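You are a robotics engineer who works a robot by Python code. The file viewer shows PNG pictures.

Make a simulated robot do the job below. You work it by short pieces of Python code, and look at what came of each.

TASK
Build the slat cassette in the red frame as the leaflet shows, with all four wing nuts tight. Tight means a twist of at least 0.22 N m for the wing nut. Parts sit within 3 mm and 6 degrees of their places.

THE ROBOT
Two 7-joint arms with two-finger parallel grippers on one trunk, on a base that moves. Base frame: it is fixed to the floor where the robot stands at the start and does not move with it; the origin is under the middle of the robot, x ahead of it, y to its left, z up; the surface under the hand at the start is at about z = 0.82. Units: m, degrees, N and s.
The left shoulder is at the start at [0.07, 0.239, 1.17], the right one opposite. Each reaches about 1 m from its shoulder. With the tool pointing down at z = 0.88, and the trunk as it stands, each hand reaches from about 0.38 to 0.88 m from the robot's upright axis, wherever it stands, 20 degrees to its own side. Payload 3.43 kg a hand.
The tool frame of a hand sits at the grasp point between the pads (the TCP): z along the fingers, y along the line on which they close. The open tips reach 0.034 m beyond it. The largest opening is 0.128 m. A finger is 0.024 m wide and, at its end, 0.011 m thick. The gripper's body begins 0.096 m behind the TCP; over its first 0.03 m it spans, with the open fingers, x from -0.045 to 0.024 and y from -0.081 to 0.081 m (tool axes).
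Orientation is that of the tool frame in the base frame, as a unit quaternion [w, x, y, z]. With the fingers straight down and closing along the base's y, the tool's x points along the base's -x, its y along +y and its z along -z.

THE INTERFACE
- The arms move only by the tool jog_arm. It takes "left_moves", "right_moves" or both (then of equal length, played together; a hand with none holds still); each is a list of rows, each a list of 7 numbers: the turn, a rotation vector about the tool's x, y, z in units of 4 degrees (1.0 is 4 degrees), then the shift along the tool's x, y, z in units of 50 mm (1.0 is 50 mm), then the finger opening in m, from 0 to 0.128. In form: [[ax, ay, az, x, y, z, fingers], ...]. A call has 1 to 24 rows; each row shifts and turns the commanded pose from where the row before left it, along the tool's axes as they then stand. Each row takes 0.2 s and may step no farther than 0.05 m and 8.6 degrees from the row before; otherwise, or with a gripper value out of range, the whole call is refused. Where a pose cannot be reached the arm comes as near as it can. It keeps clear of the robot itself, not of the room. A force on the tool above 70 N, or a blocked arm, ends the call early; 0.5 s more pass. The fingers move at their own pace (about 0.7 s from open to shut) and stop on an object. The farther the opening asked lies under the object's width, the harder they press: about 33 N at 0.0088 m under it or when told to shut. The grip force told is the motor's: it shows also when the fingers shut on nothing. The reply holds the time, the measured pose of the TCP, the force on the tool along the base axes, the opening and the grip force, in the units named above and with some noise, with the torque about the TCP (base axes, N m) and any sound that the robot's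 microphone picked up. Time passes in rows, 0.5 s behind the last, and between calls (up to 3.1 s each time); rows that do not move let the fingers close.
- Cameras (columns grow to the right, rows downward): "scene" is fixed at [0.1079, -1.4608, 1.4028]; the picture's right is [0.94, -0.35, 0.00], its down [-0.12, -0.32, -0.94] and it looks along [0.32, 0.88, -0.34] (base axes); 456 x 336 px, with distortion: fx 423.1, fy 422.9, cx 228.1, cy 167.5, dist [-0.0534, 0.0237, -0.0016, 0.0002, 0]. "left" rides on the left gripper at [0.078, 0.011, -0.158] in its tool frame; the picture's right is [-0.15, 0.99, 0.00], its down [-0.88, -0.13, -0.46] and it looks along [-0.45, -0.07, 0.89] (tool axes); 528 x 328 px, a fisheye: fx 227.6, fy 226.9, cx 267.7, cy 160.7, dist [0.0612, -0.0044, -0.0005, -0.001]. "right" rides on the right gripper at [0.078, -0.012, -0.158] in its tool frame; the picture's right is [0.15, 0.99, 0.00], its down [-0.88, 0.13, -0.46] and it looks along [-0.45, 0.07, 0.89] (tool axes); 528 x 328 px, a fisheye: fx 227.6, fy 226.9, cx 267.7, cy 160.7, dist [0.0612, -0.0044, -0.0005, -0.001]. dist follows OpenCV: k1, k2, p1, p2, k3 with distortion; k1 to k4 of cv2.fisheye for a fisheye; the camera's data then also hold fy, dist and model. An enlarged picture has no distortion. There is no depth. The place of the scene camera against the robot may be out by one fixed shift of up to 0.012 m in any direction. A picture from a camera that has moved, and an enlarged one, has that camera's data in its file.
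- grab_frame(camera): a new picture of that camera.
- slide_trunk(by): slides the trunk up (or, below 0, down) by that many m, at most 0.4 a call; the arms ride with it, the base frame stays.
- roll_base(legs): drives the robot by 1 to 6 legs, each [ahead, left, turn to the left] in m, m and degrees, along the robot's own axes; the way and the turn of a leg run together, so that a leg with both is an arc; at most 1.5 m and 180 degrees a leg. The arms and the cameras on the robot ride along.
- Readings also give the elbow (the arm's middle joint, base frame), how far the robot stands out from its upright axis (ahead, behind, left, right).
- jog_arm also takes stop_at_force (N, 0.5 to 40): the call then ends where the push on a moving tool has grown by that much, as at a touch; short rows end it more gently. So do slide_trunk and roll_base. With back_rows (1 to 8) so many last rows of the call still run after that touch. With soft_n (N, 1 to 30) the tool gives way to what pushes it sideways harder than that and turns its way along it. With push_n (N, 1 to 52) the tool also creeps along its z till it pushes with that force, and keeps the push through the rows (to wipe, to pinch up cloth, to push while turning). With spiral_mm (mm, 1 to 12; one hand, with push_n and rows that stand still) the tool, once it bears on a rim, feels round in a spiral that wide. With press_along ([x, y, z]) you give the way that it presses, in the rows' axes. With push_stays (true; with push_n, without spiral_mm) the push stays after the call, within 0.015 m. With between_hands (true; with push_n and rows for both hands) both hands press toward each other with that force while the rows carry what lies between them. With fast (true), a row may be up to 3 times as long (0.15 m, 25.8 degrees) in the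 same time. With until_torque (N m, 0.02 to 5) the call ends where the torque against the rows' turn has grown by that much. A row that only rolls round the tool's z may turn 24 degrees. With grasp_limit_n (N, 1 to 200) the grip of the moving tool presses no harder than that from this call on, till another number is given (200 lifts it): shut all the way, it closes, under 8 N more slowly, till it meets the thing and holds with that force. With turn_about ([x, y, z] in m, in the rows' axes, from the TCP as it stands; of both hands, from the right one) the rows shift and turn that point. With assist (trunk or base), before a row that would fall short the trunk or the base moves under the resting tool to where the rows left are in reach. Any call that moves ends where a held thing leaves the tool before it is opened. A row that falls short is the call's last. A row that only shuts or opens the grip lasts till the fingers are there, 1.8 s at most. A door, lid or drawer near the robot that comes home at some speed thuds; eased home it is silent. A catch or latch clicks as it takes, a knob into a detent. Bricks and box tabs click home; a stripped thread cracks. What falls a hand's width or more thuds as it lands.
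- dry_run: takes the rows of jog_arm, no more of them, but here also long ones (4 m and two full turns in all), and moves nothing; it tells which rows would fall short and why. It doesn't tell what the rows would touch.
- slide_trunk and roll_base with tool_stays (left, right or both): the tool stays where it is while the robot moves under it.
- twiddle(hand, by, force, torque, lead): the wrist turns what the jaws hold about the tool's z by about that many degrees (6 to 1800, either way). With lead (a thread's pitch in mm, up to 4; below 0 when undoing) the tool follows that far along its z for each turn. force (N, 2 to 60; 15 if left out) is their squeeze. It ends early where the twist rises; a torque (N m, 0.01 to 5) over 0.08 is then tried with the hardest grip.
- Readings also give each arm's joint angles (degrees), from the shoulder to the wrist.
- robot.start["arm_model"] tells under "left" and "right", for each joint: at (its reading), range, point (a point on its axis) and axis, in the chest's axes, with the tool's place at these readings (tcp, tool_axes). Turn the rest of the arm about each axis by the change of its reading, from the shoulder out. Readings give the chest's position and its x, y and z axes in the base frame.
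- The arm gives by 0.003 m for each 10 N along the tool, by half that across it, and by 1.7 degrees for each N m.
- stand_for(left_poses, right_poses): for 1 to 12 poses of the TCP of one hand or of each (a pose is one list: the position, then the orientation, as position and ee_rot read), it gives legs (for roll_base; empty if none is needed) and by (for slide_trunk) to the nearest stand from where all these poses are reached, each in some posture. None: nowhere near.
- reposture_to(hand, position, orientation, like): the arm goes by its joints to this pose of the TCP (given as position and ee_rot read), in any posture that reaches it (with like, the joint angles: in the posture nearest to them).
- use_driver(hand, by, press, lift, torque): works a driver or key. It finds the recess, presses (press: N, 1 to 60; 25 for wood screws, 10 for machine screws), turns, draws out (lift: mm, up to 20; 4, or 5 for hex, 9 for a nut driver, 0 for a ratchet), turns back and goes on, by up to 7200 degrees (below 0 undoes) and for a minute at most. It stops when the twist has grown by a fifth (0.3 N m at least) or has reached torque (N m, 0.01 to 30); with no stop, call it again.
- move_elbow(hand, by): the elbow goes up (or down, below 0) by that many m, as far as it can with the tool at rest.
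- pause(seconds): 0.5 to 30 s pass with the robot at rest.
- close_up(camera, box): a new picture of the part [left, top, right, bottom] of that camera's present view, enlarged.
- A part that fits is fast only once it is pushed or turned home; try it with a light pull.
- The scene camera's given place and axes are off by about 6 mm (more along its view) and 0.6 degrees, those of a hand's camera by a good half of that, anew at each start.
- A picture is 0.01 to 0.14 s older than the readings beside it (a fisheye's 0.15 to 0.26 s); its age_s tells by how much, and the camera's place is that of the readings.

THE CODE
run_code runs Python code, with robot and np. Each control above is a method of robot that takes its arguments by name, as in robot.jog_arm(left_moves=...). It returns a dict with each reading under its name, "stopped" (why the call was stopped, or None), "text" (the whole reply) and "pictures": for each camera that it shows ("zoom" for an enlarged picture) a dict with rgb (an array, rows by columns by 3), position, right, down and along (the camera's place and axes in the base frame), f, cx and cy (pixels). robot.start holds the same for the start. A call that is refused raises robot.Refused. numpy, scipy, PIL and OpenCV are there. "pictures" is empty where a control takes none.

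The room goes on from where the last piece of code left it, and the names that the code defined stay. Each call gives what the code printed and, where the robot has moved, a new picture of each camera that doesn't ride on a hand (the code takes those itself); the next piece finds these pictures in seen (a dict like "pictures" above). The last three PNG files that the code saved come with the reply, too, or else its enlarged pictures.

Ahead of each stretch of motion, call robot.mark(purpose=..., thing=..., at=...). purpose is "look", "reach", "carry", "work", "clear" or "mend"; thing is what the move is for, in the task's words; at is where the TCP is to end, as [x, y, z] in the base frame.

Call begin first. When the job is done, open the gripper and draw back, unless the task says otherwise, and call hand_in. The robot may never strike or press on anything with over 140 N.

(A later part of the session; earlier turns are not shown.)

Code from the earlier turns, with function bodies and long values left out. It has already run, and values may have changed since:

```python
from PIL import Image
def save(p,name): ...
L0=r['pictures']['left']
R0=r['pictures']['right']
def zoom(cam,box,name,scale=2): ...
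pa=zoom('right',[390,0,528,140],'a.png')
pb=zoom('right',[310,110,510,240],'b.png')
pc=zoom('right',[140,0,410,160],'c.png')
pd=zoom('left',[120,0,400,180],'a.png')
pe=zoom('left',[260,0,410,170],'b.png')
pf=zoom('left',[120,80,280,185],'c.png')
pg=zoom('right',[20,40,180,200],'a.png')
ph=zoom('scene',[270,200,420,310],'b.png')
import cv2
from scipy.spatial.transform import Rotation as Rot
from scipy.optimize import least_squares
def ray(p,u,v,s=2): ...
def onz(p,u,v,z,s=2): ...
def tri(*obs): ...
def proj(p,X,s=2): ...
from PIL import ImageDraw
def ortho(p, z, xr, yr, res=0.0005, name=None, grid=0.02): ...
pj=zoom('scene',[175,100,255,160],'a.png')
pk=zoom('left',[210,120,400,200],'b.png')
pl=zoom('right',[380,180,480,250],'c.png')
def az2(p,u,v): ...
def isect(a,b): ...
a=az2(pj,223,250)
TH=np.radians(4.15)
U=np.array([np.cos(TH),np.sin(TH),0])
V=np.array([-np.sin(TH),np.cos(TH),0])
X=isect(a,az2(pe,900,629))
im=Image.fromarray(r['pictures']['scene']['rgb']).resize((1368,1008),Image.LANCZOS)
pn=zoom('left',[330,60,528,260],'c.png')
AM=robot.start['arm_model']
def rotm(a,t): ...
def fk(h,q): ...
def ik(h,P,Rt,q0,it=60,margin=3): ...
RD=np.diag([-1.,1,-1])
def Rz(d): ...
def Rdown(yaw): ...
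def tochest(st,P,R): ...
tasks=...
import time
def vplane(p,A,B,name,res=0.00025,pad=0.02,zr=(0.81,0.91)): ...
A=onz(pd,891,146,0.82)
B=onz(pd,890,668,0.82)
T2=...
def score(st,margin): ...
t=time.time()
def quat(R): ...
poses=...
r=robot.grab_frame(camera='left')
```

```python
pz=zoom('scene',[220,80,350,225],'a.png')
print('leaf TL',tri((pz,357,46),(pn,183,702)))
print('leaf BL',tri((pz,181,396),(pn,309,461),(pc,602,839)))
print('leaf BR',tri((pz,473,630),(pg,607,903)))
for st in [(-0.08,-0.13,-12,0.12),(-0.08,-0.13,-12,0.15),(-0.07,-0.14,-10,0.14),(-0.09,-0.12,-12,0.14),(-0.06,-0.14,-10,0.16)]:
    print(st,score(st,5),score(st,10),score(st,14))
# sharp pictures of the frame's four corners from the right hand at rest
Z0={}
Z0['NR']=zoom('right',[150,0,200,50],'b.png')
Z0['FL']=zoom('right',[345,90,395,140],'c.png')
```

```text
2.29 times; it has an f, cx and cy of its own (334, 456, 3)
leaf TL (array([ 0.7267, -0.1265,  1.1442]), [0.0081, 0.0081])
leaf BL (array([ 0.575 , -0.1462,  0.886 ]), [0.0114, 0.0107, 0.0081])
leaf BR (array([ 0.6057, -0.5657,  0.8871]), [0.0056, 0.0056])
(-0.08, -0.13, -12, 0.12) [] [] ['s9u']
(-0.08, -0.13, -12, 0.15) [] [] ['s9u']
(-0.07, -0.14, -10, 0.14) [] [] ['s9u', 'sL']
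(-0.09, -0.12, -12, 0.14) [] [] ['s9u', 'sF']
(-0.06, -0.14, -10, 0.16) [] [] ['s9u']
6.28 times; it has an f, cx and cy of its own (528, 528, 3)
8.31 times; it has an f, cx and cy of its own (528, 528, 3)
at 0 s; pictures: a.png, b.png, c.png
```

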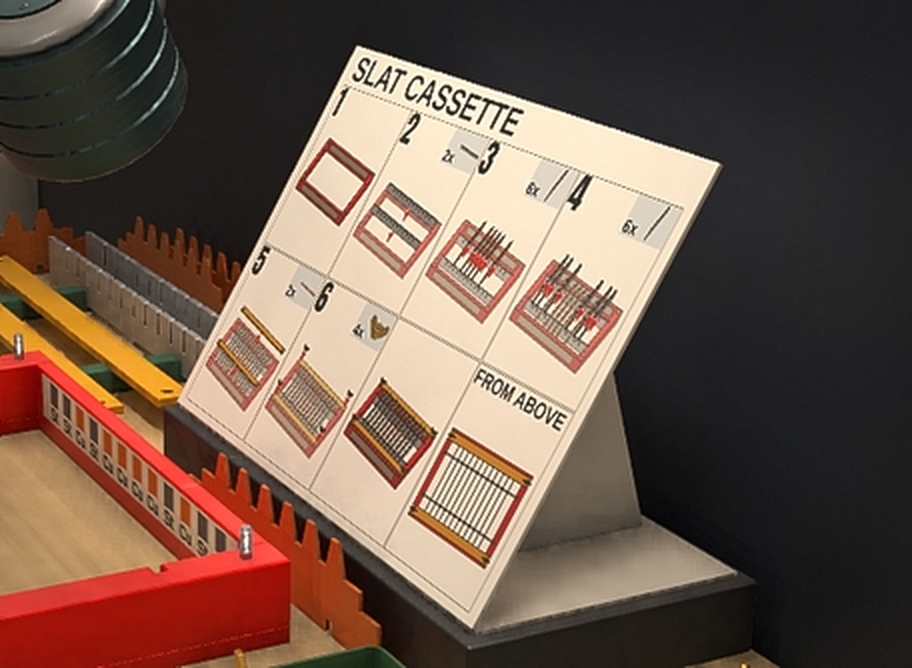

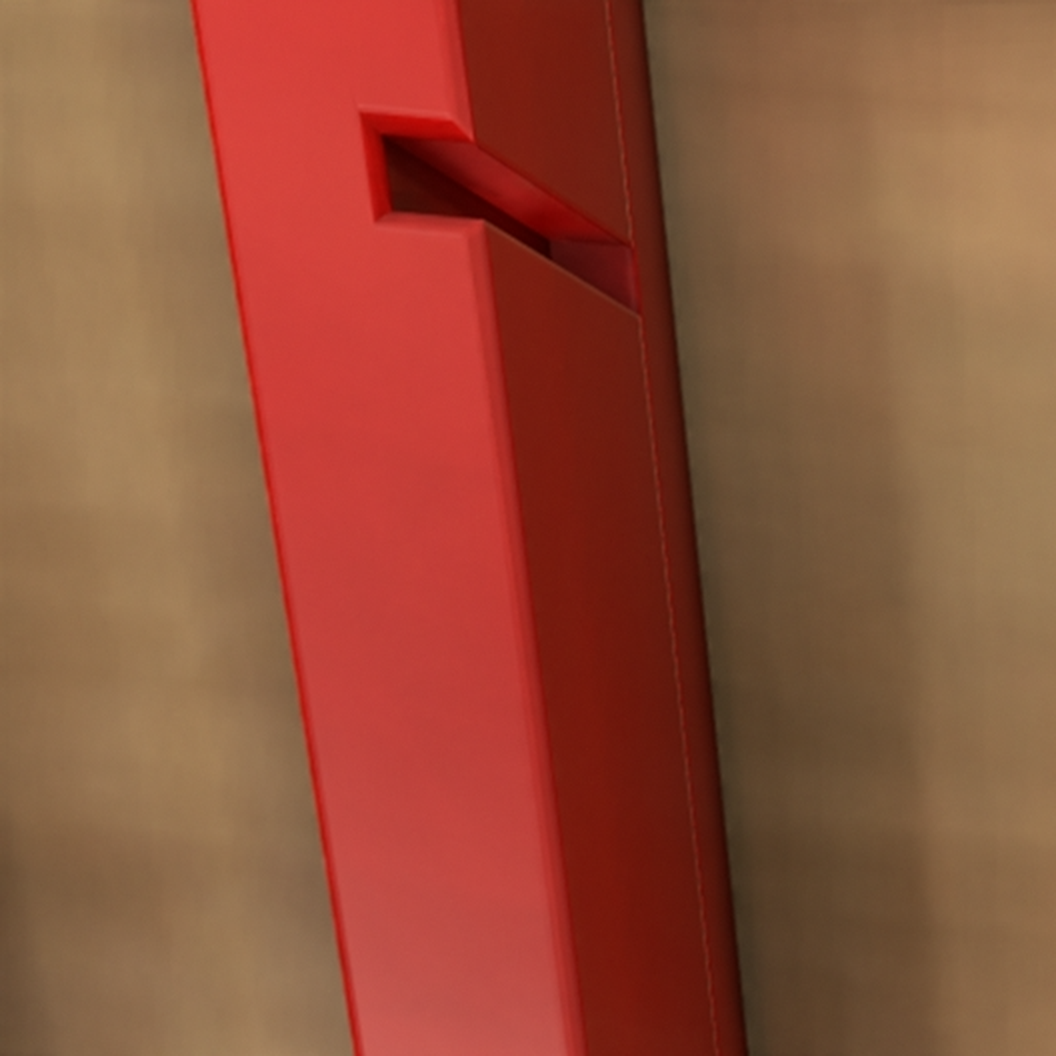

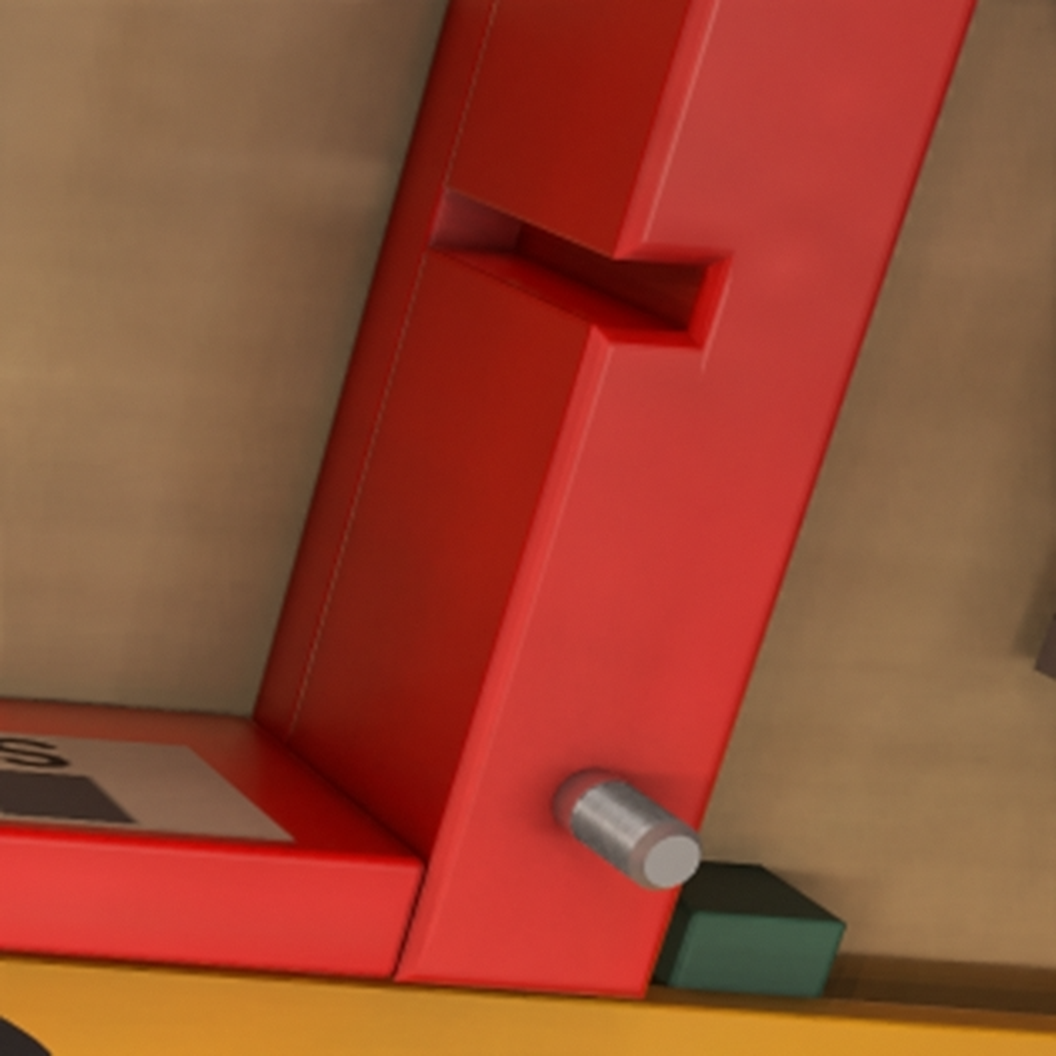

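```python
def W(u,v,z): return u*U+v*V+np.array([0,0,z])
def toW(P): P=np.array(P); return np.array([P@U,P@V,P[2]])
def fullpix(p,X):
    R=np.array([p['right'],p['down'],p['along']]).T
    c=np.linalg.solve(R,np.array(X)-p['position'])
    if p.get('model')=='fisheye':
        r=np.hypot(c[0],c[1]);th=np.arctan2(r,c[2]);k=p['dist'];td=th*(1+k[0]*th**2+k[1]*th**4+k[2]*th**6+k[3]*th**8)
        return np.array([p['cx']+p['f']*td*c[0]/r,p['cy']+p['fy']*td*c[1]/r])
    x,y=c[0]/c[2],c[1]/c[2];r2=x*x+y*y;k=p['dist'];g=1+k[0]*r2+k[1]*r2*r2
    return np.array([p['cx']+p['f']*x*g,p['cy']+p['fy']*y*g])
CAL={c:np.zeros(6) for c in('left','right','scene')}
def fix(p,cal=None):
    c=CAL[p['cam']] if cal is None else cal
    raw=p.get('raw') or {k:np.array(p[k]) for k in('position','right','down','along')}
    R=np.array([raw['right'],raw['down'],raw['along']]).T; a,_,b=np.linalg.svd(R);R=a@b
    q=dict(p);q['raw']=raw;q['position']=raw['position']+R@c[:3];R2=R@Rot.from_rotvec(c[3:]).as_matrix()
    q['right'],q['down'],q['along']=R2.T;return q
def full(cam):
    p=robot.grab_frame(camera=cam)['pictures'][cam];p['cam']=cam;return fix(p)
def shot(cam,X,half=34,F=None):
    F=F or full(cam);u,v=fullpix(F,X);H,Wd=F['rgb'].shape[:2]
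    hw=half;hh=half if cam!='scene' else half*0.73
    u=np.clip(u,hw,Wd-hw);v=np.clip(v,hh,H-hh)
    p=robot.close_up(camera=cam,box=[int(u-hw),int(v-hh),int(u+hw),int(v+hh)])['pictures']['zoom'];p['cam']=cam;return fix(p)
def zm(cam,box):
    p=robot.close_up(camera=cam,box=box)['pictures']['zoom'];p['cam']=cam;return fix(p)
def patch(p,X,half=0.012,n=320,label='',e1=None,e2=None,tick=0.002):
    # picture right = e1 (default -V), picture up = e2 (default U)
    e1=-V if e1 is None else e1;e2=U if e2 is None else e2
    s=(np.arange(n)+0.5-n/2)*2*half/n;A,B=np.meshgrid(s,-s)
    P=np.array(X)+A.reshape(-1,1)*e1+B.reshape(-1,1)*e2
    uv=proj(p,P,1).reshape(n,n,2).astype(np.float32)
    im=cv2.remap(p['rgb'],uv[...,0],uv[...,1],cv2.INTER_CUBIC)
    I=Image.fromarray(im);d=ImageDraw.Draw(I,'RGBA')
    k=int(half/tick)
    for i in range(-k,k+1):
        c=n/2+i*tick*n/(2*half)
        for j in range(-k,k+1):
            r=n/2+j*tick*n/(2*half)
            if i==0 or j==0: d.ellipse([c-1,r-1,c+0.5,r+0.5],fill=(0,255,255,255))
    d.line([(n/2,0),(n/2,n)],fill=(0,255,255,60));d.line([(0,n/2),(n,n/2)],fill=(0,255,255,60))
    d.text((3,3),label,fill=(255,255,255,255));return I
def montage(Is,name,cols=4):
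    n=Is[0].width;rows=(len(Is)+cols-1)//cols;M=Image.new('RGB',(n*cols,Is[0].height*rows))
    for i,I in enumerate(Is):M.paste(I,((i%cols)*n,(i//cols)*I.height))
    M.save(name)
LM={'sFL':onz(Z0['FL'],671,860,0.888),'sNL':onz(pc,1036,192,0.888),'sFR':onz(pc,158,706,0.888),'sNR':onz(pc,65,92,0.888),
'h1L':onz(pd,851,371,0.846),'h2L':onz(pd,853,494,0.846),'h1R':onz(pd,131,551,0.846),'h2R':onz(pd,179,650,0.846)}
for k,X in LM.items():print(k,X,toW(X))
VIEWS={}
def survey(tag,cam,names,half=34):
    F=full(cam);Is=[]
    for k in names:
        p=shot(cam,LM[k],half,F);VIEWS[tag,k]=(p,LM[k].copy());Is.append(patch(p,LM[k],label=tag+' '+k))
    return Is
Is=survey('R0','right',['sFL','sNL','sFR','sNR','h1L','h2L'])+survey('L0','left',['sFL','h1L','h2L','h1R','h2R','sFR'])+survey('S','scene',['sFL','sNL','sFR','sNR'])
montage(Is,'a.png')
for i in range(4):
    F=full('left');print(F['position'],F['along'])
```

```text
sFL [ 0.4922 -0.0135  0.888 ] [ 0.4899 -0.0491  0.888 ]
sNL [ 0.2231 -0.0331  0.888 ] [ 0.2201 -0.0491  0.888 ]
sFR [ 0.5227 -0.4439  0.888 ] [ 0.4892 -0.4806  0.888 ]
sNR [ 0.2546 -0.4632  0.888 ] [ 0.2204 -0.4804  0.888 ]
h1L [0.5122 0.3573 0.846 ] [0.5367 0.3193 0.846 ]
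h2L [0.5726 0.3615 0.846 ] [0.5972 0.3191 0.846 ]
h1R [ 0.5402 -0.0636  0.846 ] [ 0.5342 -0.1025  0.846 ]
h2R [ 0.6005 -0.0599  0.846 ] [ 0.5946 -0.1032  0.846 ]
[0.5407 0.1995 1.257 ] [ 0.4488 -0.0674 -0.8911]
[0.5407 0.1995 1.257 ] [ 0.4488 -0.0674 -0.8911]
[0.5407 0.1995 1.257 ] [ 0.4488 -0.0674 -0.8911]
[0.5407 0.1995 1.257 ] [ 0.4488 -0.0674 -0.8911]
at 0 s; pictures: a.png
```

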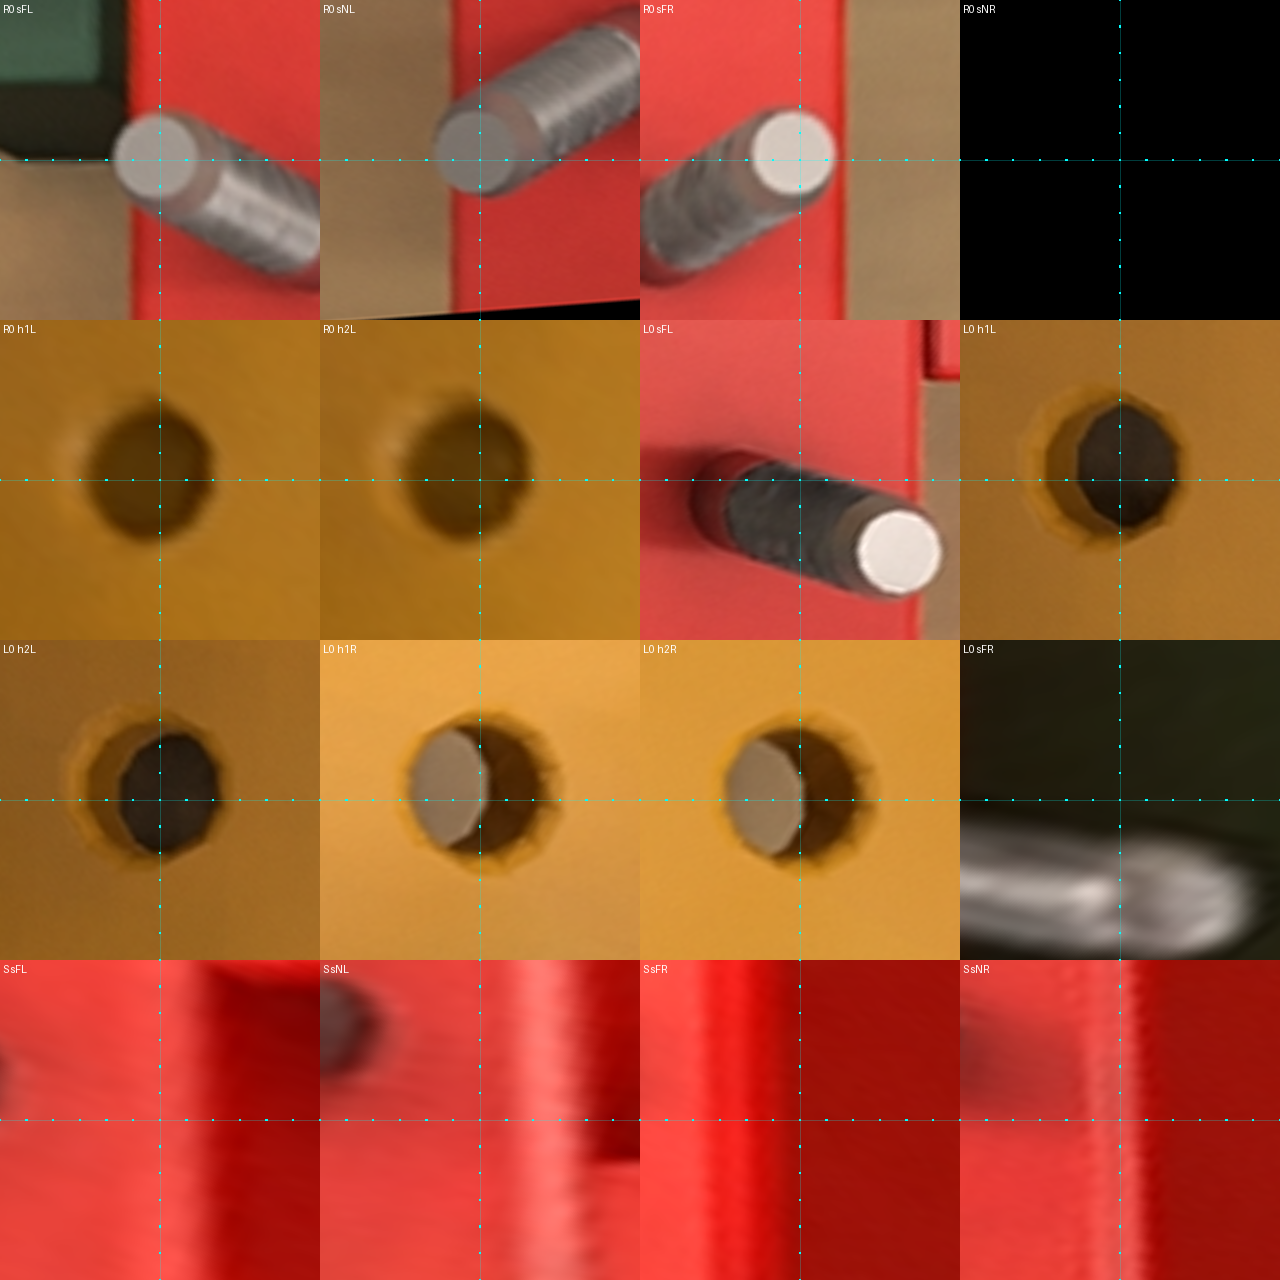

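```python
OBS=[]
def rec(tag,k,px,py,w=1.0,half=0.012,n=320,e1=None,e2=None):
    p,X=VIEWS[tag,k][:2];e1=-V if e1 is None else e1;e2=U if e2 is None else e2
    P=X+(px-n/2)*2*half/n*e1-(py-n/2)*2*half/n*e2
    R=np.array([p['right'],p['down'],p['along']]).T;d=R.T@(P-p['position'])
    OBS.append(dict(tag=tag,k=k,cam=p['cam'],raw=p['raw'],d=d/np.linalg.norm(d),w=w))
def recpix(tag,k,p,cam,u,v,w=1.0,s=2):
    p=dict(p);p['cam']=cam;p=fix(p);o,d=ray(p,u,v,s);R=np.array([p['right'],p['down'],p['along']]).T
    OBS.append(dict(tag=tag,k=k,cam=cam,raw=p['raw'],d=R.T@d,w=w))
rec('R0','sFL',155,155);rec('R0','sNL',155,152);rec('R0','sFR',153,152);recpix('R0','sNR',pc,'right',65,92,0.4)
rec('R0','h1L',138,152,0.3);rec('R0','h2L',135,150,0.3)
rec('L0','sFL',259,232);rec('L0','h1L',143.5,145.5);rec('L0','h2L',147.5,146);rec('L0','h1R',162.5,152);rec('L0','h2R',158,154);rec('L0','sFR',235,260,0.2)
ST={}
def upd(r):
    for k,v in r.items():
        if k not in('pictures','text'):ST[k]=v
    return r
upd(robot.start)
robot.mark(purpose='reach',thing='first comb',at=[0.64,0.155,0.89])
r=upd(robot.slide_trunk(by=0.14));print(r['stopped'])
r=upd(robot.roll_base(legs=[[-0.066,-0.138,-12]]));print(r['text'])
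L1=full('left');R1=full('right');save(L1,'l.png');save(R1,'r.png')
```

```text
None
time: 4.5
left_position: [0.5649, -0.0702, 1.2385]
left_ee_rot: [-0.002, 0.104, 0.995, 0.001]
left_force: [-1.7, 0.1, -0.3]
left_wrist_torque: [-0.02, 0.0, 0.02]
left_finger_gap: 0.1281
left_grip_force: 0.0
left_joint angles: [93.3, 33.2, -68.4, 94.7, -85.1, 113.1, -117.0]
left_elbow: [0.4468, 0.2179, 1.3425]
right_position: [0.32, -0.462, 1.2747]
right_ee_rot: [-0.002, 0.104, 0.995, 0.0]
right_force: [-0.4, 0.6, -1.2]
right_wrist_torque: [0.0, -0.02, 0.0]
right_finger_gap: 0.1278
right_grip_force: 0.0
right_joint angles: [96.7, 47.4, -61.7, 121.7, -67.1, 115.1, -99.5]
right_elbow: [0.177, -0.7264, 1.3559]
trunk travel left (down, up): [-0.789, 0.151]
robot x, y, heading: [-0.0828, -0.1261, -12.1]
stands out: [0.673, 0.299, 0.532, 0.617]
chest position: [-0.0749, -0.128, 1.3073]
chest axes: [[0.9782, -0.2076, -0.0046], [0.2076, 0.9782, 0.0], [0.0045, -0.0009, 1.0]]
at 5 s; pictures: scene, l.png, r.png
```

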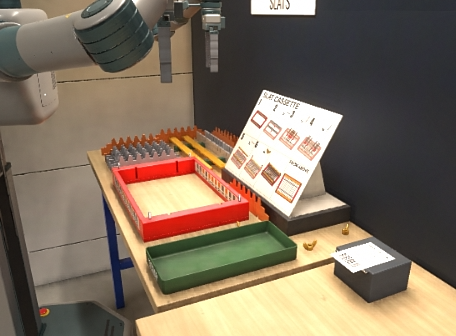

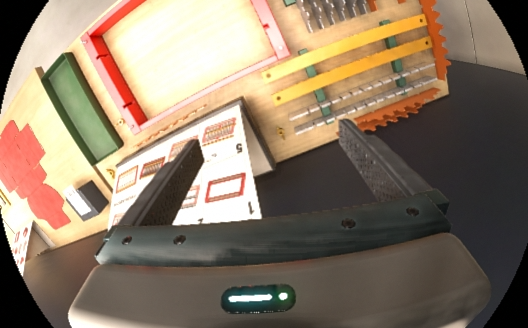

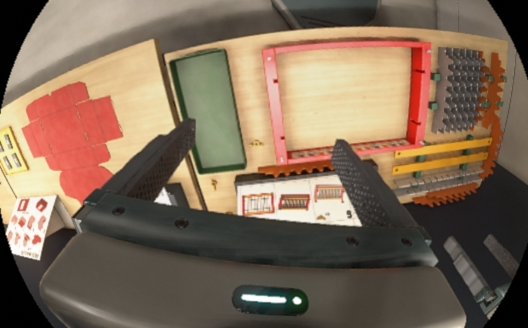

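```python
LM['sFL']=onz(Z0['FL'],671,860,0.897);LM['sNL']=onz(pc,1036,192,0.897);LM['sFR']=onz(pc,158,706,0.897);LM['sNR']=onz(pc,65,92,0.897)
Is=survey('R1','right',['sFL','sNL','sFR','sNR','h1L','h2L','h1R','h2R'],30)+survey('L1','left',['sFL','sNL','sFR','sNR','h1L','h2L','h1R','h2R'],30)
montage(Is,'a.png')
pw=zoom('left',[400,20,528,130],'b.png')
pw2=zoom('right',[440,130,528,218],'c.png')
```

```text
1.16 times; it has an f, cx and cy of its own (528, 528, 3)
2.28 times; it has an f, cx and cy of its own (528, 528, 3)
at 5 s; pictures: a.png, b.png, c.png
```

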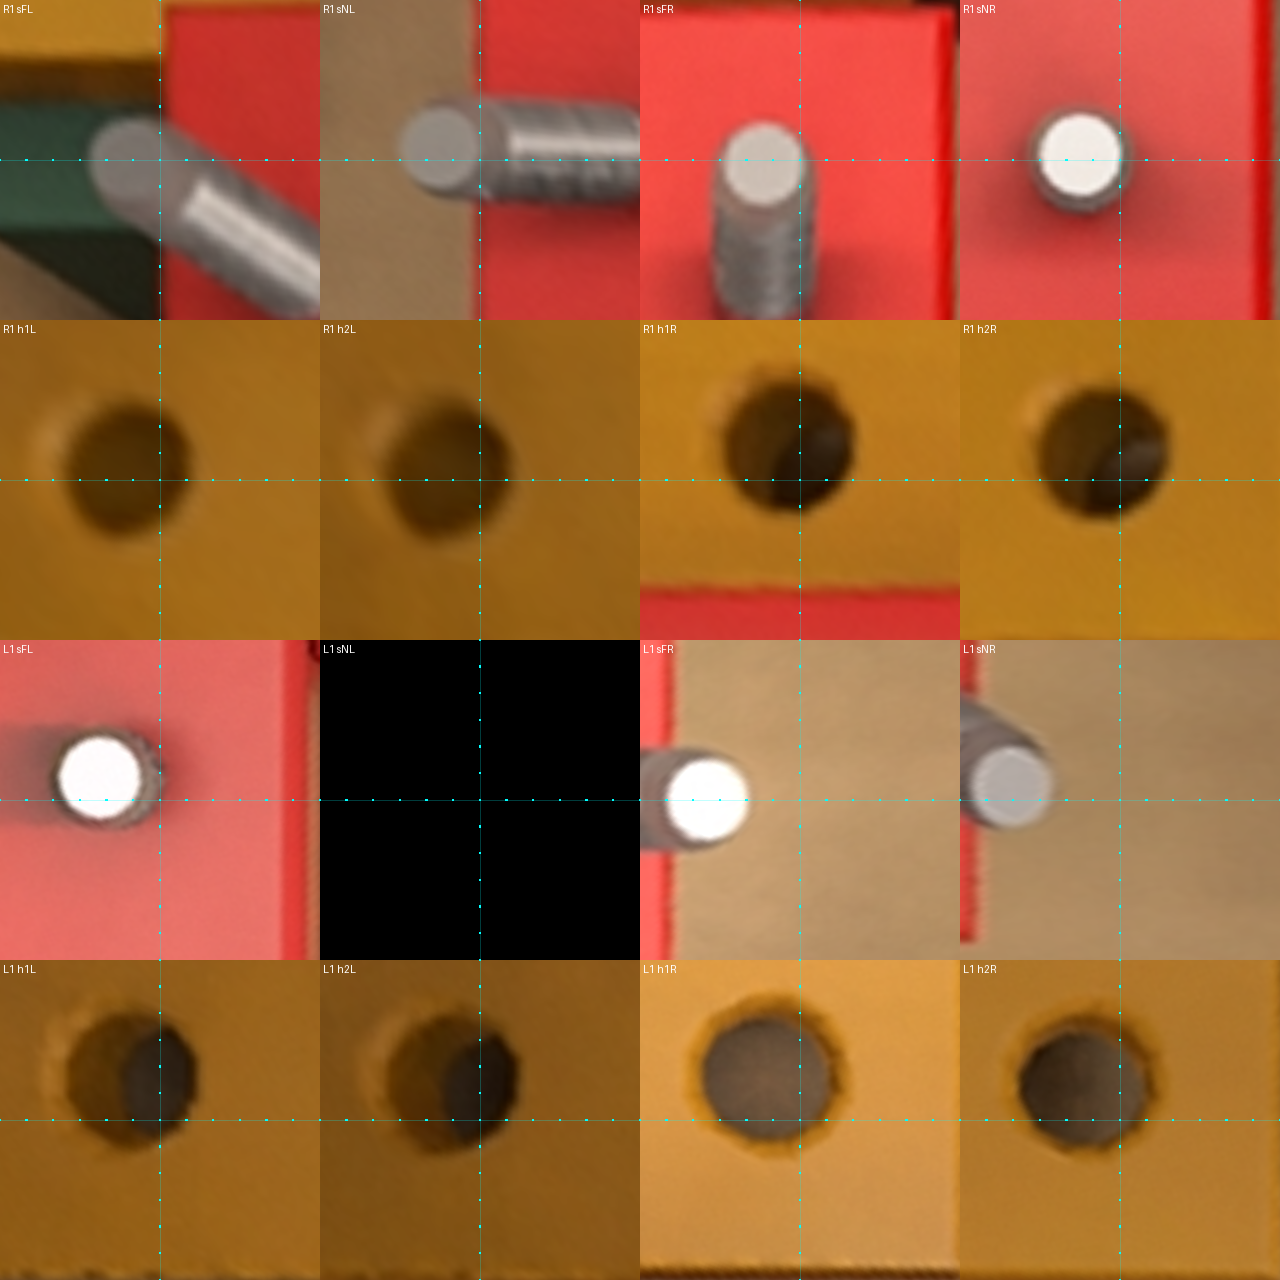

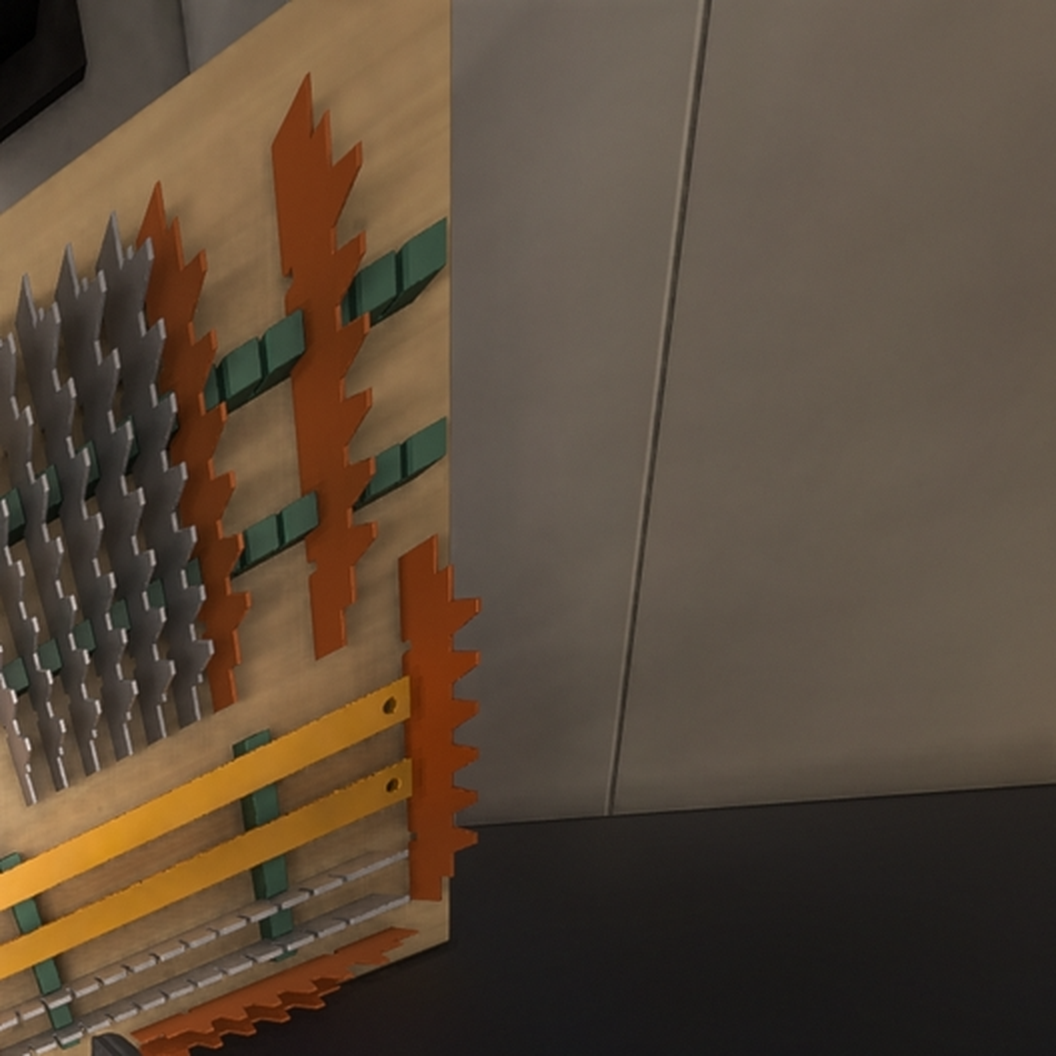

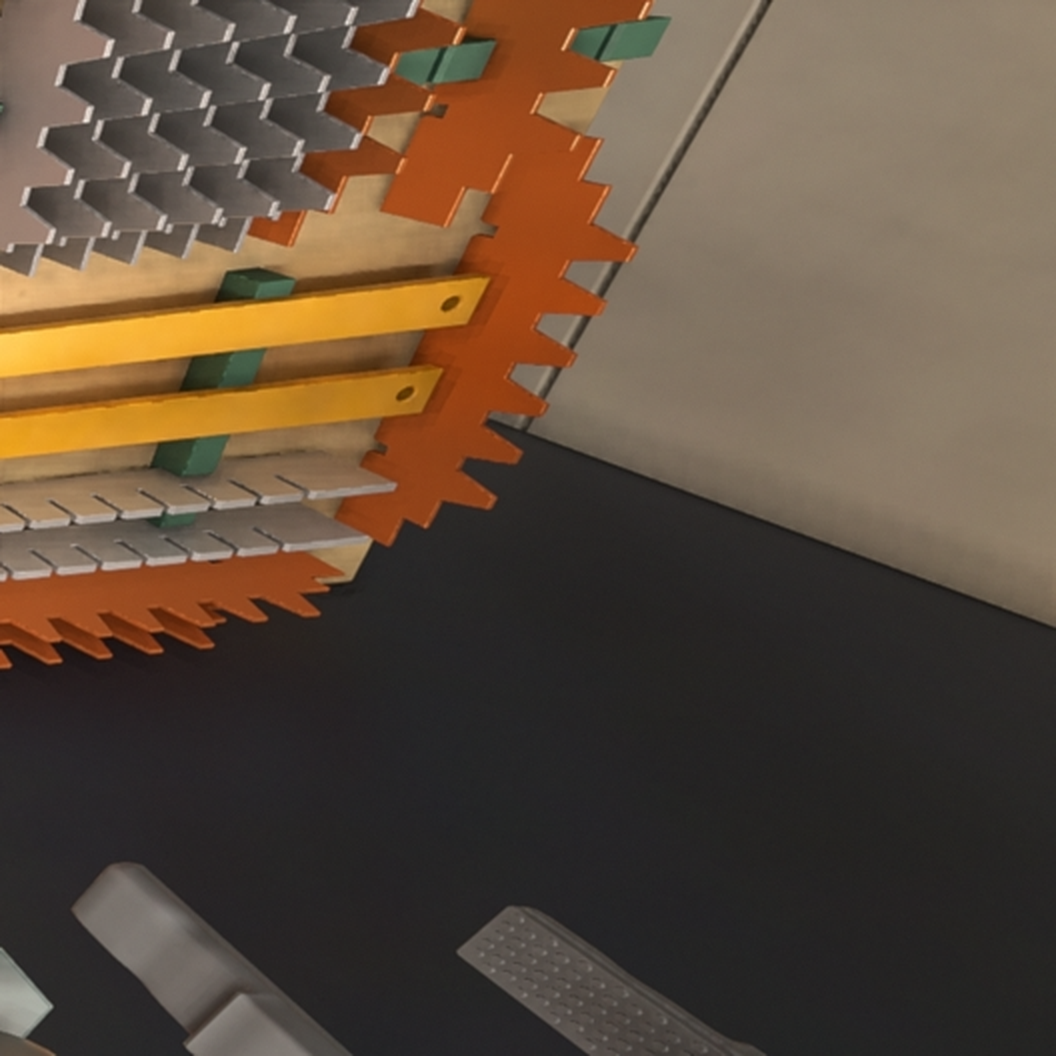

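```python
rec('R1','sFL',129,158,0.7);rec('R1','sNL',121,148);rec('R1','sFR',123,163);rec('R1','sNR',121,154)
rec('R1','h1L',112,145,0.3);rec('R1','h2L',112,145,0.3);rec('R1','h1R',140,120,0.4);rec('R1','h2R',133,126,0.4)
rec('L1','sFL',100,137);rec('L1','sFR',67,160);rec('L1','sNR',51,146)
rec('L1','h1L',119,118,0.6);rec('L1','h2L',119,120,0.6);rec('L1','h1R',127,116);rec('L1','h2R',121,118)
EXTRA=[]
def bundle(verbose=True):
    names=sorted({o['k'] for o in OBS});tags=sorted({o['tag'] for o in OBS});cams=['left','right','scene']
    x0=np.r_[np.concatenate([CAL[c] for c in cams]),np.concatenate([LM[k] for k in names]),np.zeros(6*len(tags))]
    def unpack(x):
        cal={c:x[6*i:6*i+6] for i,c in enumerate(cams)};lm={k:x[18+3*i:21+3*i] for i,k in enumerate(names)}
        o=18+3*len(names);return cal,lm,{t:x[o+6*i:o+6*i+6] for i,t in enumerate(tags)}
    def res(x,show=False):
        cal,lm,tg=unpack(x);out=[]
        for o in OBS:
            raw=o['raw'];R=np.array([raw['right'],raw['down'],raw['along']]).T;a,_,b=np.linalg.svd(R);R=a@b
            c=cal[o['cam']]+tg[o['tag']];pos=raw['position']+R@c[:3];d=R@Rot.from_rotvec(c[3:]).apply(o['d'])
            e=np.cross(lm[o['k']]-pos,d);out.append(e*o['w']/0.00015)
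            if show and np.linalg.norm(e)>0.0005:print('  big',o['tag'],o['k'],np.linalg.norm(e))
        for c in cams:
            s=(0.01,0.012) if c=='scene' else (0.0025,0.005)
            out+= [cal[c][:3]/s[0],cal[c][3:]/s[1]]
        for t in tags:
            f=0.01 if t=='S' else (2 if t[1:]=='0' else 1)
            out+=[tg[t][:3]/(0.0004*f),tg[t][3:]/(0.0012*f)]
        zs=np.array([lm[k][2] for k in('sFL','sNL','sFR','sNR')]);out.append((zs-zs.mean())/0.0001)
        zs=np.array([lm[k][2] for k in('h1L','h2L','h1R','h2R')]);out.append((zs-zs.mean())/0.0001)
        out.append((lm['sFL']-lm['sNL']-lm['sFR']+lm['sNR'])/0.0001)
        out.append([(lm['sFL']-lm['sNL'])@(lm['sFL']-lm['sFR'])/0.42/0.0001])
        out.append([(np.linalg.norm(lm['sFL']-lm['sFR'])-np.linalg.norm(lm[a]-lm[b]))/0.0002 for a,b in(('h1L','h1R'),('h2L','h2R'))])
        for f in EXTRA: out.append(f(cal,lm))
        return np.concatenate(out)
    s=least_squares(res,x0,x_scale=0.001);cal,lm,tg=unpack(s.x)
    C=np.linalg.inv(s.jac.T@s.jac);sd=np.sqrt(np.diag(C))
    for c in cams:CAL[c]=cal[c].copy()
    for k in names:LM[k]=lm[k].copy()
    if verbose:
        res(s.x,True);print('chi2',2*s.cost)
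        for i,c in enumerate(cams):print(c,CAL[c][:3]*1000,np.degrees(CAL[c][3:]),'sd',(sd[6*i:6*i+3]*1000).round(1),np.degrees(sd[6*i+3:6*i+6]).round(2))
        for i,k in enumerate(names):print(k,toW(LM[k]),(sd[18+3*i:21+3*i]*1000).round(1))
        for t in tags:print(t,(tg[t][:3]*1000).round(2),np.degrees(tg[t][3:]).round(3))
bundle()
for p,c in((pn,'left'),(pw,'left'),(pw2,'right'),(pd,'left'),(pk,'left'),(pe,'left'),(pf,'left'),(pc,'right'),(pa,'right'),(pb,'right'),(pg,'right'),(pl,'right')):p['cam']=c
X,e=tri((fix(pn),772,451),(fix(pw),610,815),(fix(pw2),526,430));print(toW(X),e)
X,e=tri((fix(pk),976,400),(fix(pw),449,941),(fix(pw2),351,581));print('table corner',toW(X),e)
```

```text
chi2 10.680269930906269
left [-3.0282  0.5158 -0.168 ] [-0.0663 -0.0011 -0.2602] sd [1.8 1.8 1.8] [0.1  0.09 0.14]
right [2.4663 0.5009 0.6917] [-0.1035 -0.1395 -0.0105] sd [1.8 1.8 1.8] [0.08 0.09 0.14]
scene [-0. -0. -0.] [-0. -0.  0.] sd [10. 10. 10.] [0.69 0.69 0.69]
h1L [0.5371 0.3146 0.8506] [2.2 2.2 2.3]
h1R [ 0.5364 -0.104   0.8506] [1.9 1.8 2.3]
h2L [0.5968 0.3145 0.8506] [2.3 2.3 2.3]
h2R [ 0.5961 -0.1041  0.8506] [2.  1.9 2.3]
sFL [ 0.4878 -0.0542  0.8995] [1.9 1.8 2.2]
sFR [ 0.4871 -0.4727  0.8995] [2.1 2.  2.2]
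sNL [ 0.2266 -0.0538  0.8995] [1.7 1.7 2.2]
sNR [ 0.2259 -0.4723  0.8995] [1.9 1.9 2.2]
L0 [ 0.02 -0.13  0.4 ] [ 0.01   0.05  -0.084]
L1 [-0.08  0.05 -0.1 ] [-0.006 -0.012  0.006]
R0 [0.1  0.13 0.21] [0.061 0.015 0.036]
R1 [ 0.04 -0.02 -0.03] [-0.021 -0.012 -0.009]
[0.778  0.6984 0.6506] [0.0013, 0.0017, 0.0005]
table corner [0.7708 0.3828 0.8198] [0.0002, 0.0004, 0.0005]
at 5 s; pictures: none, as the robot has not moved
```

```python
f=fix
for n,obs in dict(c1L=((f(pe),591,668),(f(pl),738,350),(f(pw2),394,486)),c2L=((f(pe),591,778),(f(pl),682,429)),FLtop=((f(dict(Z0['FL'],cam='right')),645,996),(f(pf),222,66)),
   slot=((f(dict(Z0['FL'],cam='right')),733,256),(f(pd),47,299))).items():
    X,e=tri(*obs);print(n,toW(X),e)
LM['c1L']=W(0.6515,0.3105,0.872);LM['c2L']=W(0.691,0.3105,0.872);LM['c1R']=W(0.6515,-0.099,0.872);LM['c2R']=W(0.691,-0.099,0.872)
for k,(du,dv) in dict(gFL=(0.076,0.203),gNL=(-0.076,0.203),gFR=(0.076,-0.203),gNR=(-0.076,-0.203)).items():LM[k]=W(0.3569+du,-0.2632+dv,0.877)
Is=survey('L1','left',['c1L','c2L','c1R','c2R'],30)+[patch(f(pe),LM[k],label='L0 '+k) for k in('c1L','c2L')]+[patch(f(pf),LM[k],label='L0 '+k) for k in('c1R','c2R')]
Is+=survey('R1','right',['gFL','gNL','gFR','gNR'],30)+survey('L1','left',['gFL','gFR','gNR'],30)+[patch(f(dict(Z0['FL'],cam='right')),LM['gFL'],label='R0 gFL')]
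montage(Is,'a.png')
```

```text
c1L [0.6515 0.3099 0.8698] [0.0004, 0.0006, 0.0005]
c2L [0.6912 0.3088 0.8712] [0.0003, 0.0003]
FLtop [ 0.5108 -0.0402  0.8787] [0.0, 0.0]
slot [ 0.4277 -0.0624  0.8864] [0.0019, 0.0019]
at 5 s; pictures: a.png
```

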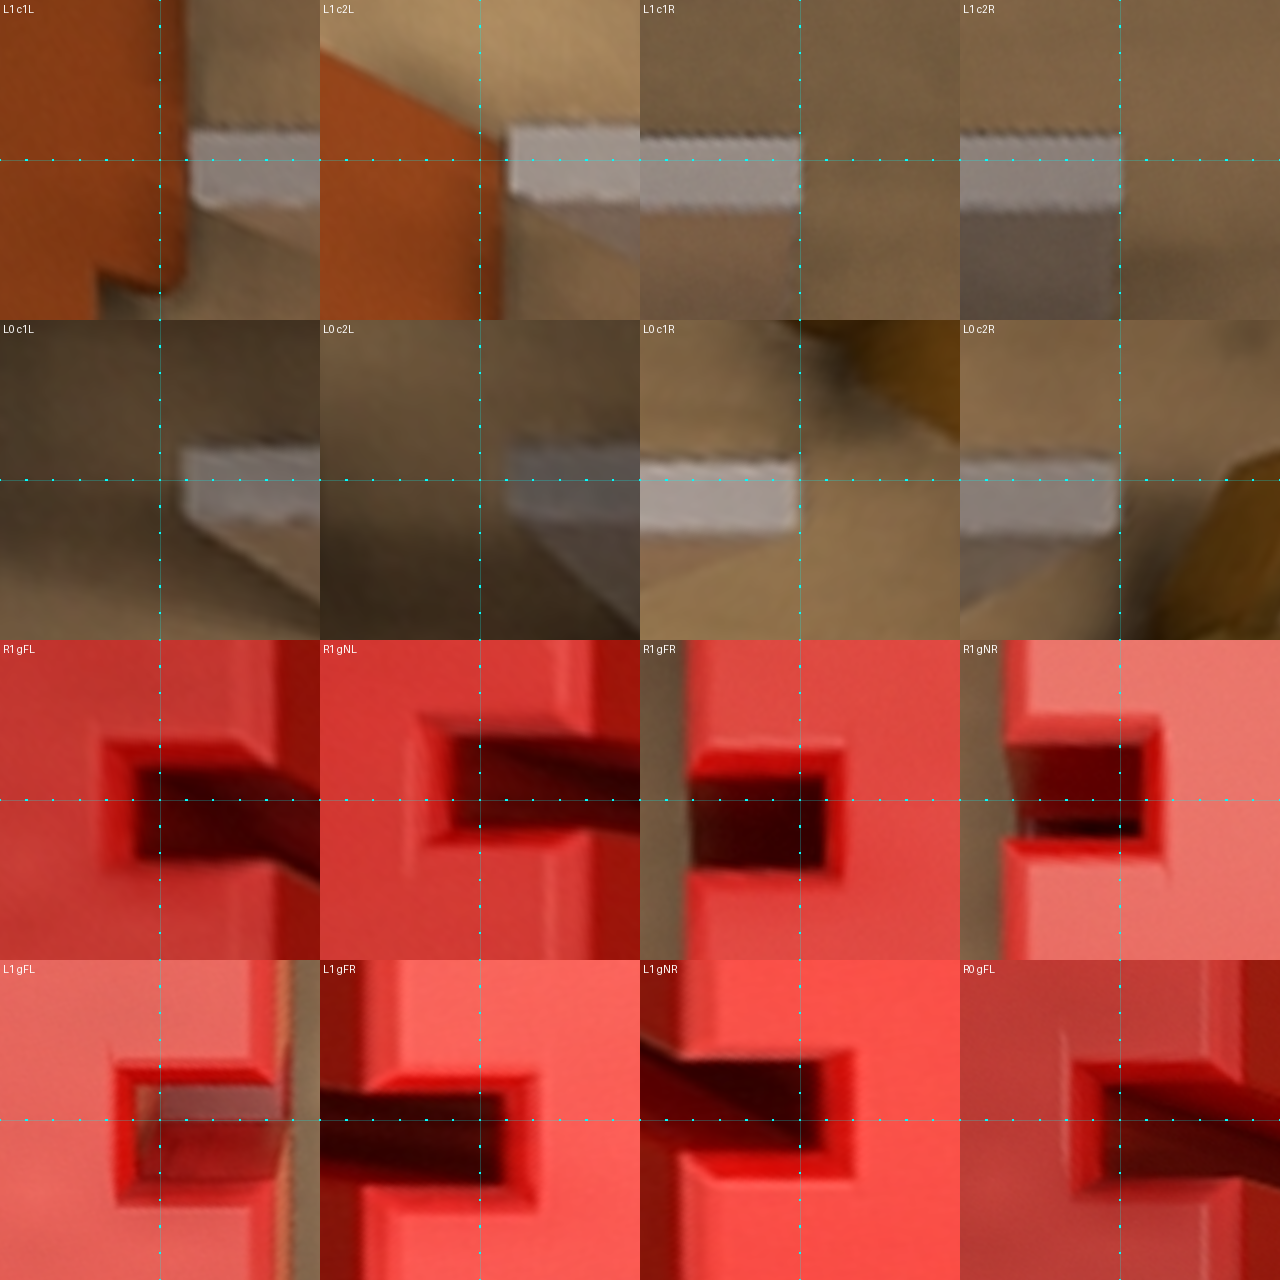

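```python
from scipy.spatial.transform import Slerp
def q2R(q): return Rot.from_quat([q[1],q[2],q[3],q[0]]).as_matrix()
def rpose(h): return np.array(ST[h+'_position'],float),q2R(ST[h+'_ee_rot'])
MP={'left':[],'right':[]}
def addmount(h,F=None):
    F=F or full(h);p,R=rpose(h);raw=F['raw'];Rc=np.array([raw['right'],raw['down'],raw['along']]).T
    MP[h].append(np.r_[R.T@(raw['position']-p),Rot.from_matrix(R.T@Rc).as_rotvec()]);return F
for h,F in(('left',L0),('right',R0)):
    p,R=np.array(robot.start[h+'_position']),q2R(robot.start[h+'_ee_rot']);Rc=np.array([F['right'],F['down'],F['along']]).T
    MP[h].append(np.r_[R.T@(F['position']-p),Rot.from_matrix(R.T@Rc).as_rotvec()])
addmount('left',L1);addmount('right',R1)
print(np.array(MP['left']),np.array(MP['right']),ST['left_ee_rot'],ST['left_position'])
def pose(h): return rpose(h)
GAP={'left':0.128,'right':0.128}
def densify(p0,R0,g0,wps,blend):
    P=[np.array(p0)]+[np.array(w[0],float) for w in wps];Rs=[R0]+[w[1] for w in wps];G=[g0]+[w[2] for w in wps]
    rv=[Rot.from_matrix(R@R0.T).as_rotvec() for R in Rs]
    K=np.array([np.r_[P[i],rv[i],G[i]] for i in range(len(P))])
    pts=[K[0]]
    for i in range(1,len(K)-1):
        b=blend[i-1] if hasattr(blend,'__len__') else blend
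        bi,bo=(b if hasattr(b,'__len__') else (b,b))
        la=np.linalg.norm((K[i]-K[i-1])[:3])+1e-9;lb=np.linalg.norm((K[i+1]-K[i])[:3])+1e-9
        A=K[i]+(K[i-1]-K[i])*min(bi/la,0.5 if i>1 else 0.95);B=K[i]+(K[i+1]-K[i])*min(bo/lb,0.5 if i<len(K)-2 else 0.95)
        pts+=list(np.linspace(pts[-1],A,40)[1:])
        for t in np.linspace(0,1,40)[1:]:pts.append((1-t)**2*A+2*t*(1-t)*K[i]+t*t*B)
    pts+=list(np.linspace(pts[-1],K[-1],40)[1:]);return np.array(pts)
def plan(h,wps,blend=0.04,v=0.046,w=8.0,n=None,start=None,e0=1.5,e1=2.0):
    p0,R0=start or pose(h);D=densify(p0,R0,GAP[h],wps,blend)
    dR=(Rot.from_rotvec(D[1:,3:6])*Rot.from_rotvec(D[:-1,3:6]).inv()).magnitude()
    c=np.r_[0,np.cumsum(np.maximum(np.linalg.norm(np.diff(D[:,:3],axis=0),axis=1)/v,np.degrees(dR)/w)+1e-9)]
    T=c[-1];N=n or max(2,int(np.ceil(T+(e0+e1)/2)))
    t=np.linspace(0,N,N*20+1);sp=np.minimum(1,np.minimum((t+0.05)/e0,(N-t+0.05)/e1));s=np.r_[0,np.cumsum((sp[1:]+sp[:-1])/2)];s=(s/s[-1]*T)[::20]
    S=np.array([np.interp(s,c,D[:,j]) for j in range(7)]).T
    rows=[];Rp=R0;pp=p0;path=[]
    for k in S[1:]:
        R=Rot.from_rotvec(k[3:6]).as_matrix()@R0
        rows.append([float(x) for x in np.r_[np.degrees(Rot.from_matrix(Rp.T@R).as_rotvec())/4,Rp.T@(k[:3]-pp)/0.05,np.clip(k[6],0,0.128)]]);Rp=R;pp=k[:3];path.append((pp,R))
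    PLAN[h]=path;return rows
PLAN={}
def tilt_yaw(R):
    x=toW(R[:,0]);z=toW(R[:,2]);return np.array([np.degrees(np.arctan2(-x[1],-x[0])),np.degrees(np.arcsin(z[0])),np.degrees(np.arcsin(z[1]))])
def rep(r,hs=('left',)):
    for h in hs:
        p,R=pose(h);print(h,'W',toW(p),'yaw,tu,tv',tilt_yaw(R).round(2),'F',toW(r[h+'_force']).round(1),'T',toW(r[h+'_wrist_torque']).round(2),'gap',r[h+'_finger_gap'],r[h+'_grip_force'],'q',r[h+'_joint angles'])
    ex=[l for l in r['text'].split('\n') if not l.startswith(('left_','right_','time','trunk tr','robot x','stands','chest'))]
    print('  t',r['time'],'stopped:',r['stopped'],ex)
def run(L=None,R=None,quiet=False,**kw):
    n=len(L or R);hs=[h for h,x in(('left',L),('right',R)) if x]
    for i in range(0,n,24):
        a={}
        if L:a['left_moves']=L[i:i+24]
        if R:a['right_moves']=R[i:i+24]
        r=upd(robot.jog_arm(**a,**kw))
        if L:GAP['left']=L[min(i+24,n)-1][6]
        if R:GAP['right']=R[min(i+24,n)-1][6]
        if r['stopped']:break
    if not quiet:rep(r,hs)
    return r
def dry(L=None,R=None):
    a={}
    if L:a['left_moves']=L[:24]
    if R:a['right_moves']=R[:24]
    r=robot.dry_run(**a);print(len(L or R),'rows;',r['text']);return r
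Lr=plan('left',[(W(0.63,0.09,1.17),Rdown(55),0.05),(W(0.6505,0.1047,1.06),Rdown(90),0.026)],blend=0.08)
Rr=plan('right',[(W(0.35,-0.66,1.13),Rdown(0),0.03)],n=len(Lr))
dry(Lr,Rr);print(np.array(Lr).round(2))
```

```text
[[ 0.0772  0.0113 -0.1589 -0.3498 -0.4054  1.6811]
 [ 0.0786  0.0107 -0.1571 -0.3501 -0.4078  1.6826]] [[ 0.076  -0.011  -0.1588 -0.3909 -0.338   1.3936]
 [ 0.0764 -0.0124 -0.1593 -0.3905 -0.3371  1.3956]] [-0.002, 0.104, 0.995, 0.001] [0.5649, -0.0702, 1.2385]
16 rows; every row is in reach
[[ 0.   -0.   -0.68 -0.01  0.16  0.05  0.13]
 [ 0.01 -0.   -1.72 -0.05  0.41  0.13  0.12]
 [ 0.01 -0.   -1.85 -0.1   0.43  0.14  0.11]
 [ 0.01 -0.   -1.85 -0.16  0.42  0.14  0.1 ]
 [ 0.01 -0.   -1.85 -0.21  0.39  0.14  0.09]
 [ 0.01 -0.   -1.85 -0.26  0.36  0.14  0.09]
 [ 0.01 -0.   -1.85 -0.3   0.33  0.14  0.08]
 [ 0.01 -0.   -1.85 -0.32  0.26  0.17  0.07]
 [ 0.   -0.   -1.85 -0.31  0.18  0.22  0.06]
 [ 0.   -0.   -1.85 -0.29  0.11  0.26  0.05]
 [ 0.   -0.   -1.85 -0.25  0.05  0.31  0.05]
 [ 0.   -0.   -1.85 -0.21 -0.    0.36  0.04]
 [ 0.   -0.   -1.85 -0.15 -0.04  0.41  0.04]
 [ 0.   -0.   -1.85 -0.09 -0.07  0.45  0.03]
 [ 0.   -0.   -1.43 -0.06 -0.06  0.36  0.03]
 [ 0.   -0.   -0.51 -0.02 -0.02  0.13  0.03]]
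at 5 s; pictures: scene
```

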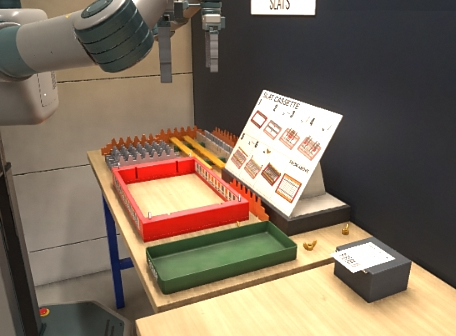

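```python
robot.mark(purpose='reach',thing='first comb',at=[float(x) for x in W(0.6505,0.1047,0.88)])
r=run(Lr,Rr)
L2=addmount('left');R2=addmount('right');save(L2,'l.png');save(R2,'r.png')
print(np.array(MP['left']),np.array(MP['right']))
Is=survey('R2','right',['sFL','sNL','sFR','sNR'],30)+survey('L2','left',['sFL','sNL','h1L','h2L','h1R','h2R','c1L','c2L'],30)
montage(Is,'a.png')
```

```text
left W [0.6489 0.1048 1.0597] yaw,tu,tv [89.9   0.07 -0.25] F [ 0.1  0.9 -0.2] T [-0.   -0.02  0.01] gap 0.0258 0.0 q [88.5, 55.5, -89.2, 87.7, -90.8, 89.2, -41.8]
right W [ 0.3492 -0.6607  1.1291] yaw,tu,tv [ 0.09  0.23 -0.12] F [ 0.8 -0.1 -0.4] T [-0.01  0.02 -0.02] gap 0.0302 0.1 q [93.3, 61.7, -84.9, 104.8, -86.7, 97.1, -152.9]
  t 9.6 stopped: None ["left joints allow a turn about the tool's z of: [130.0, -210.0]", "right joints allow a turn about the tool's z of: [320.0, -10.0]"]
[[ 0.0772  0.0113 -0.1589 -0.3498 -0.4054  1.6811]
 [ 0.0786  0.0107 -0.1571 -0.3501 -0.4078  1.6826]
 [ 0.078   0.0116 -0.1581 -0.3512 -0.4048  1.6806]] [[ 0.076  -0.011  -0.1588 -0.3909 -0.338   1.3936]
 [ 0.0764 -0.0124 -0.1593 -0.3905 -0.3371  1.3956]
 [ 0.0762 -0.0116 -0.1615 -0.3892 -0.3336  1.3954]]
at 10 s; pictures: scene, l.png, r.png, a.png
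```

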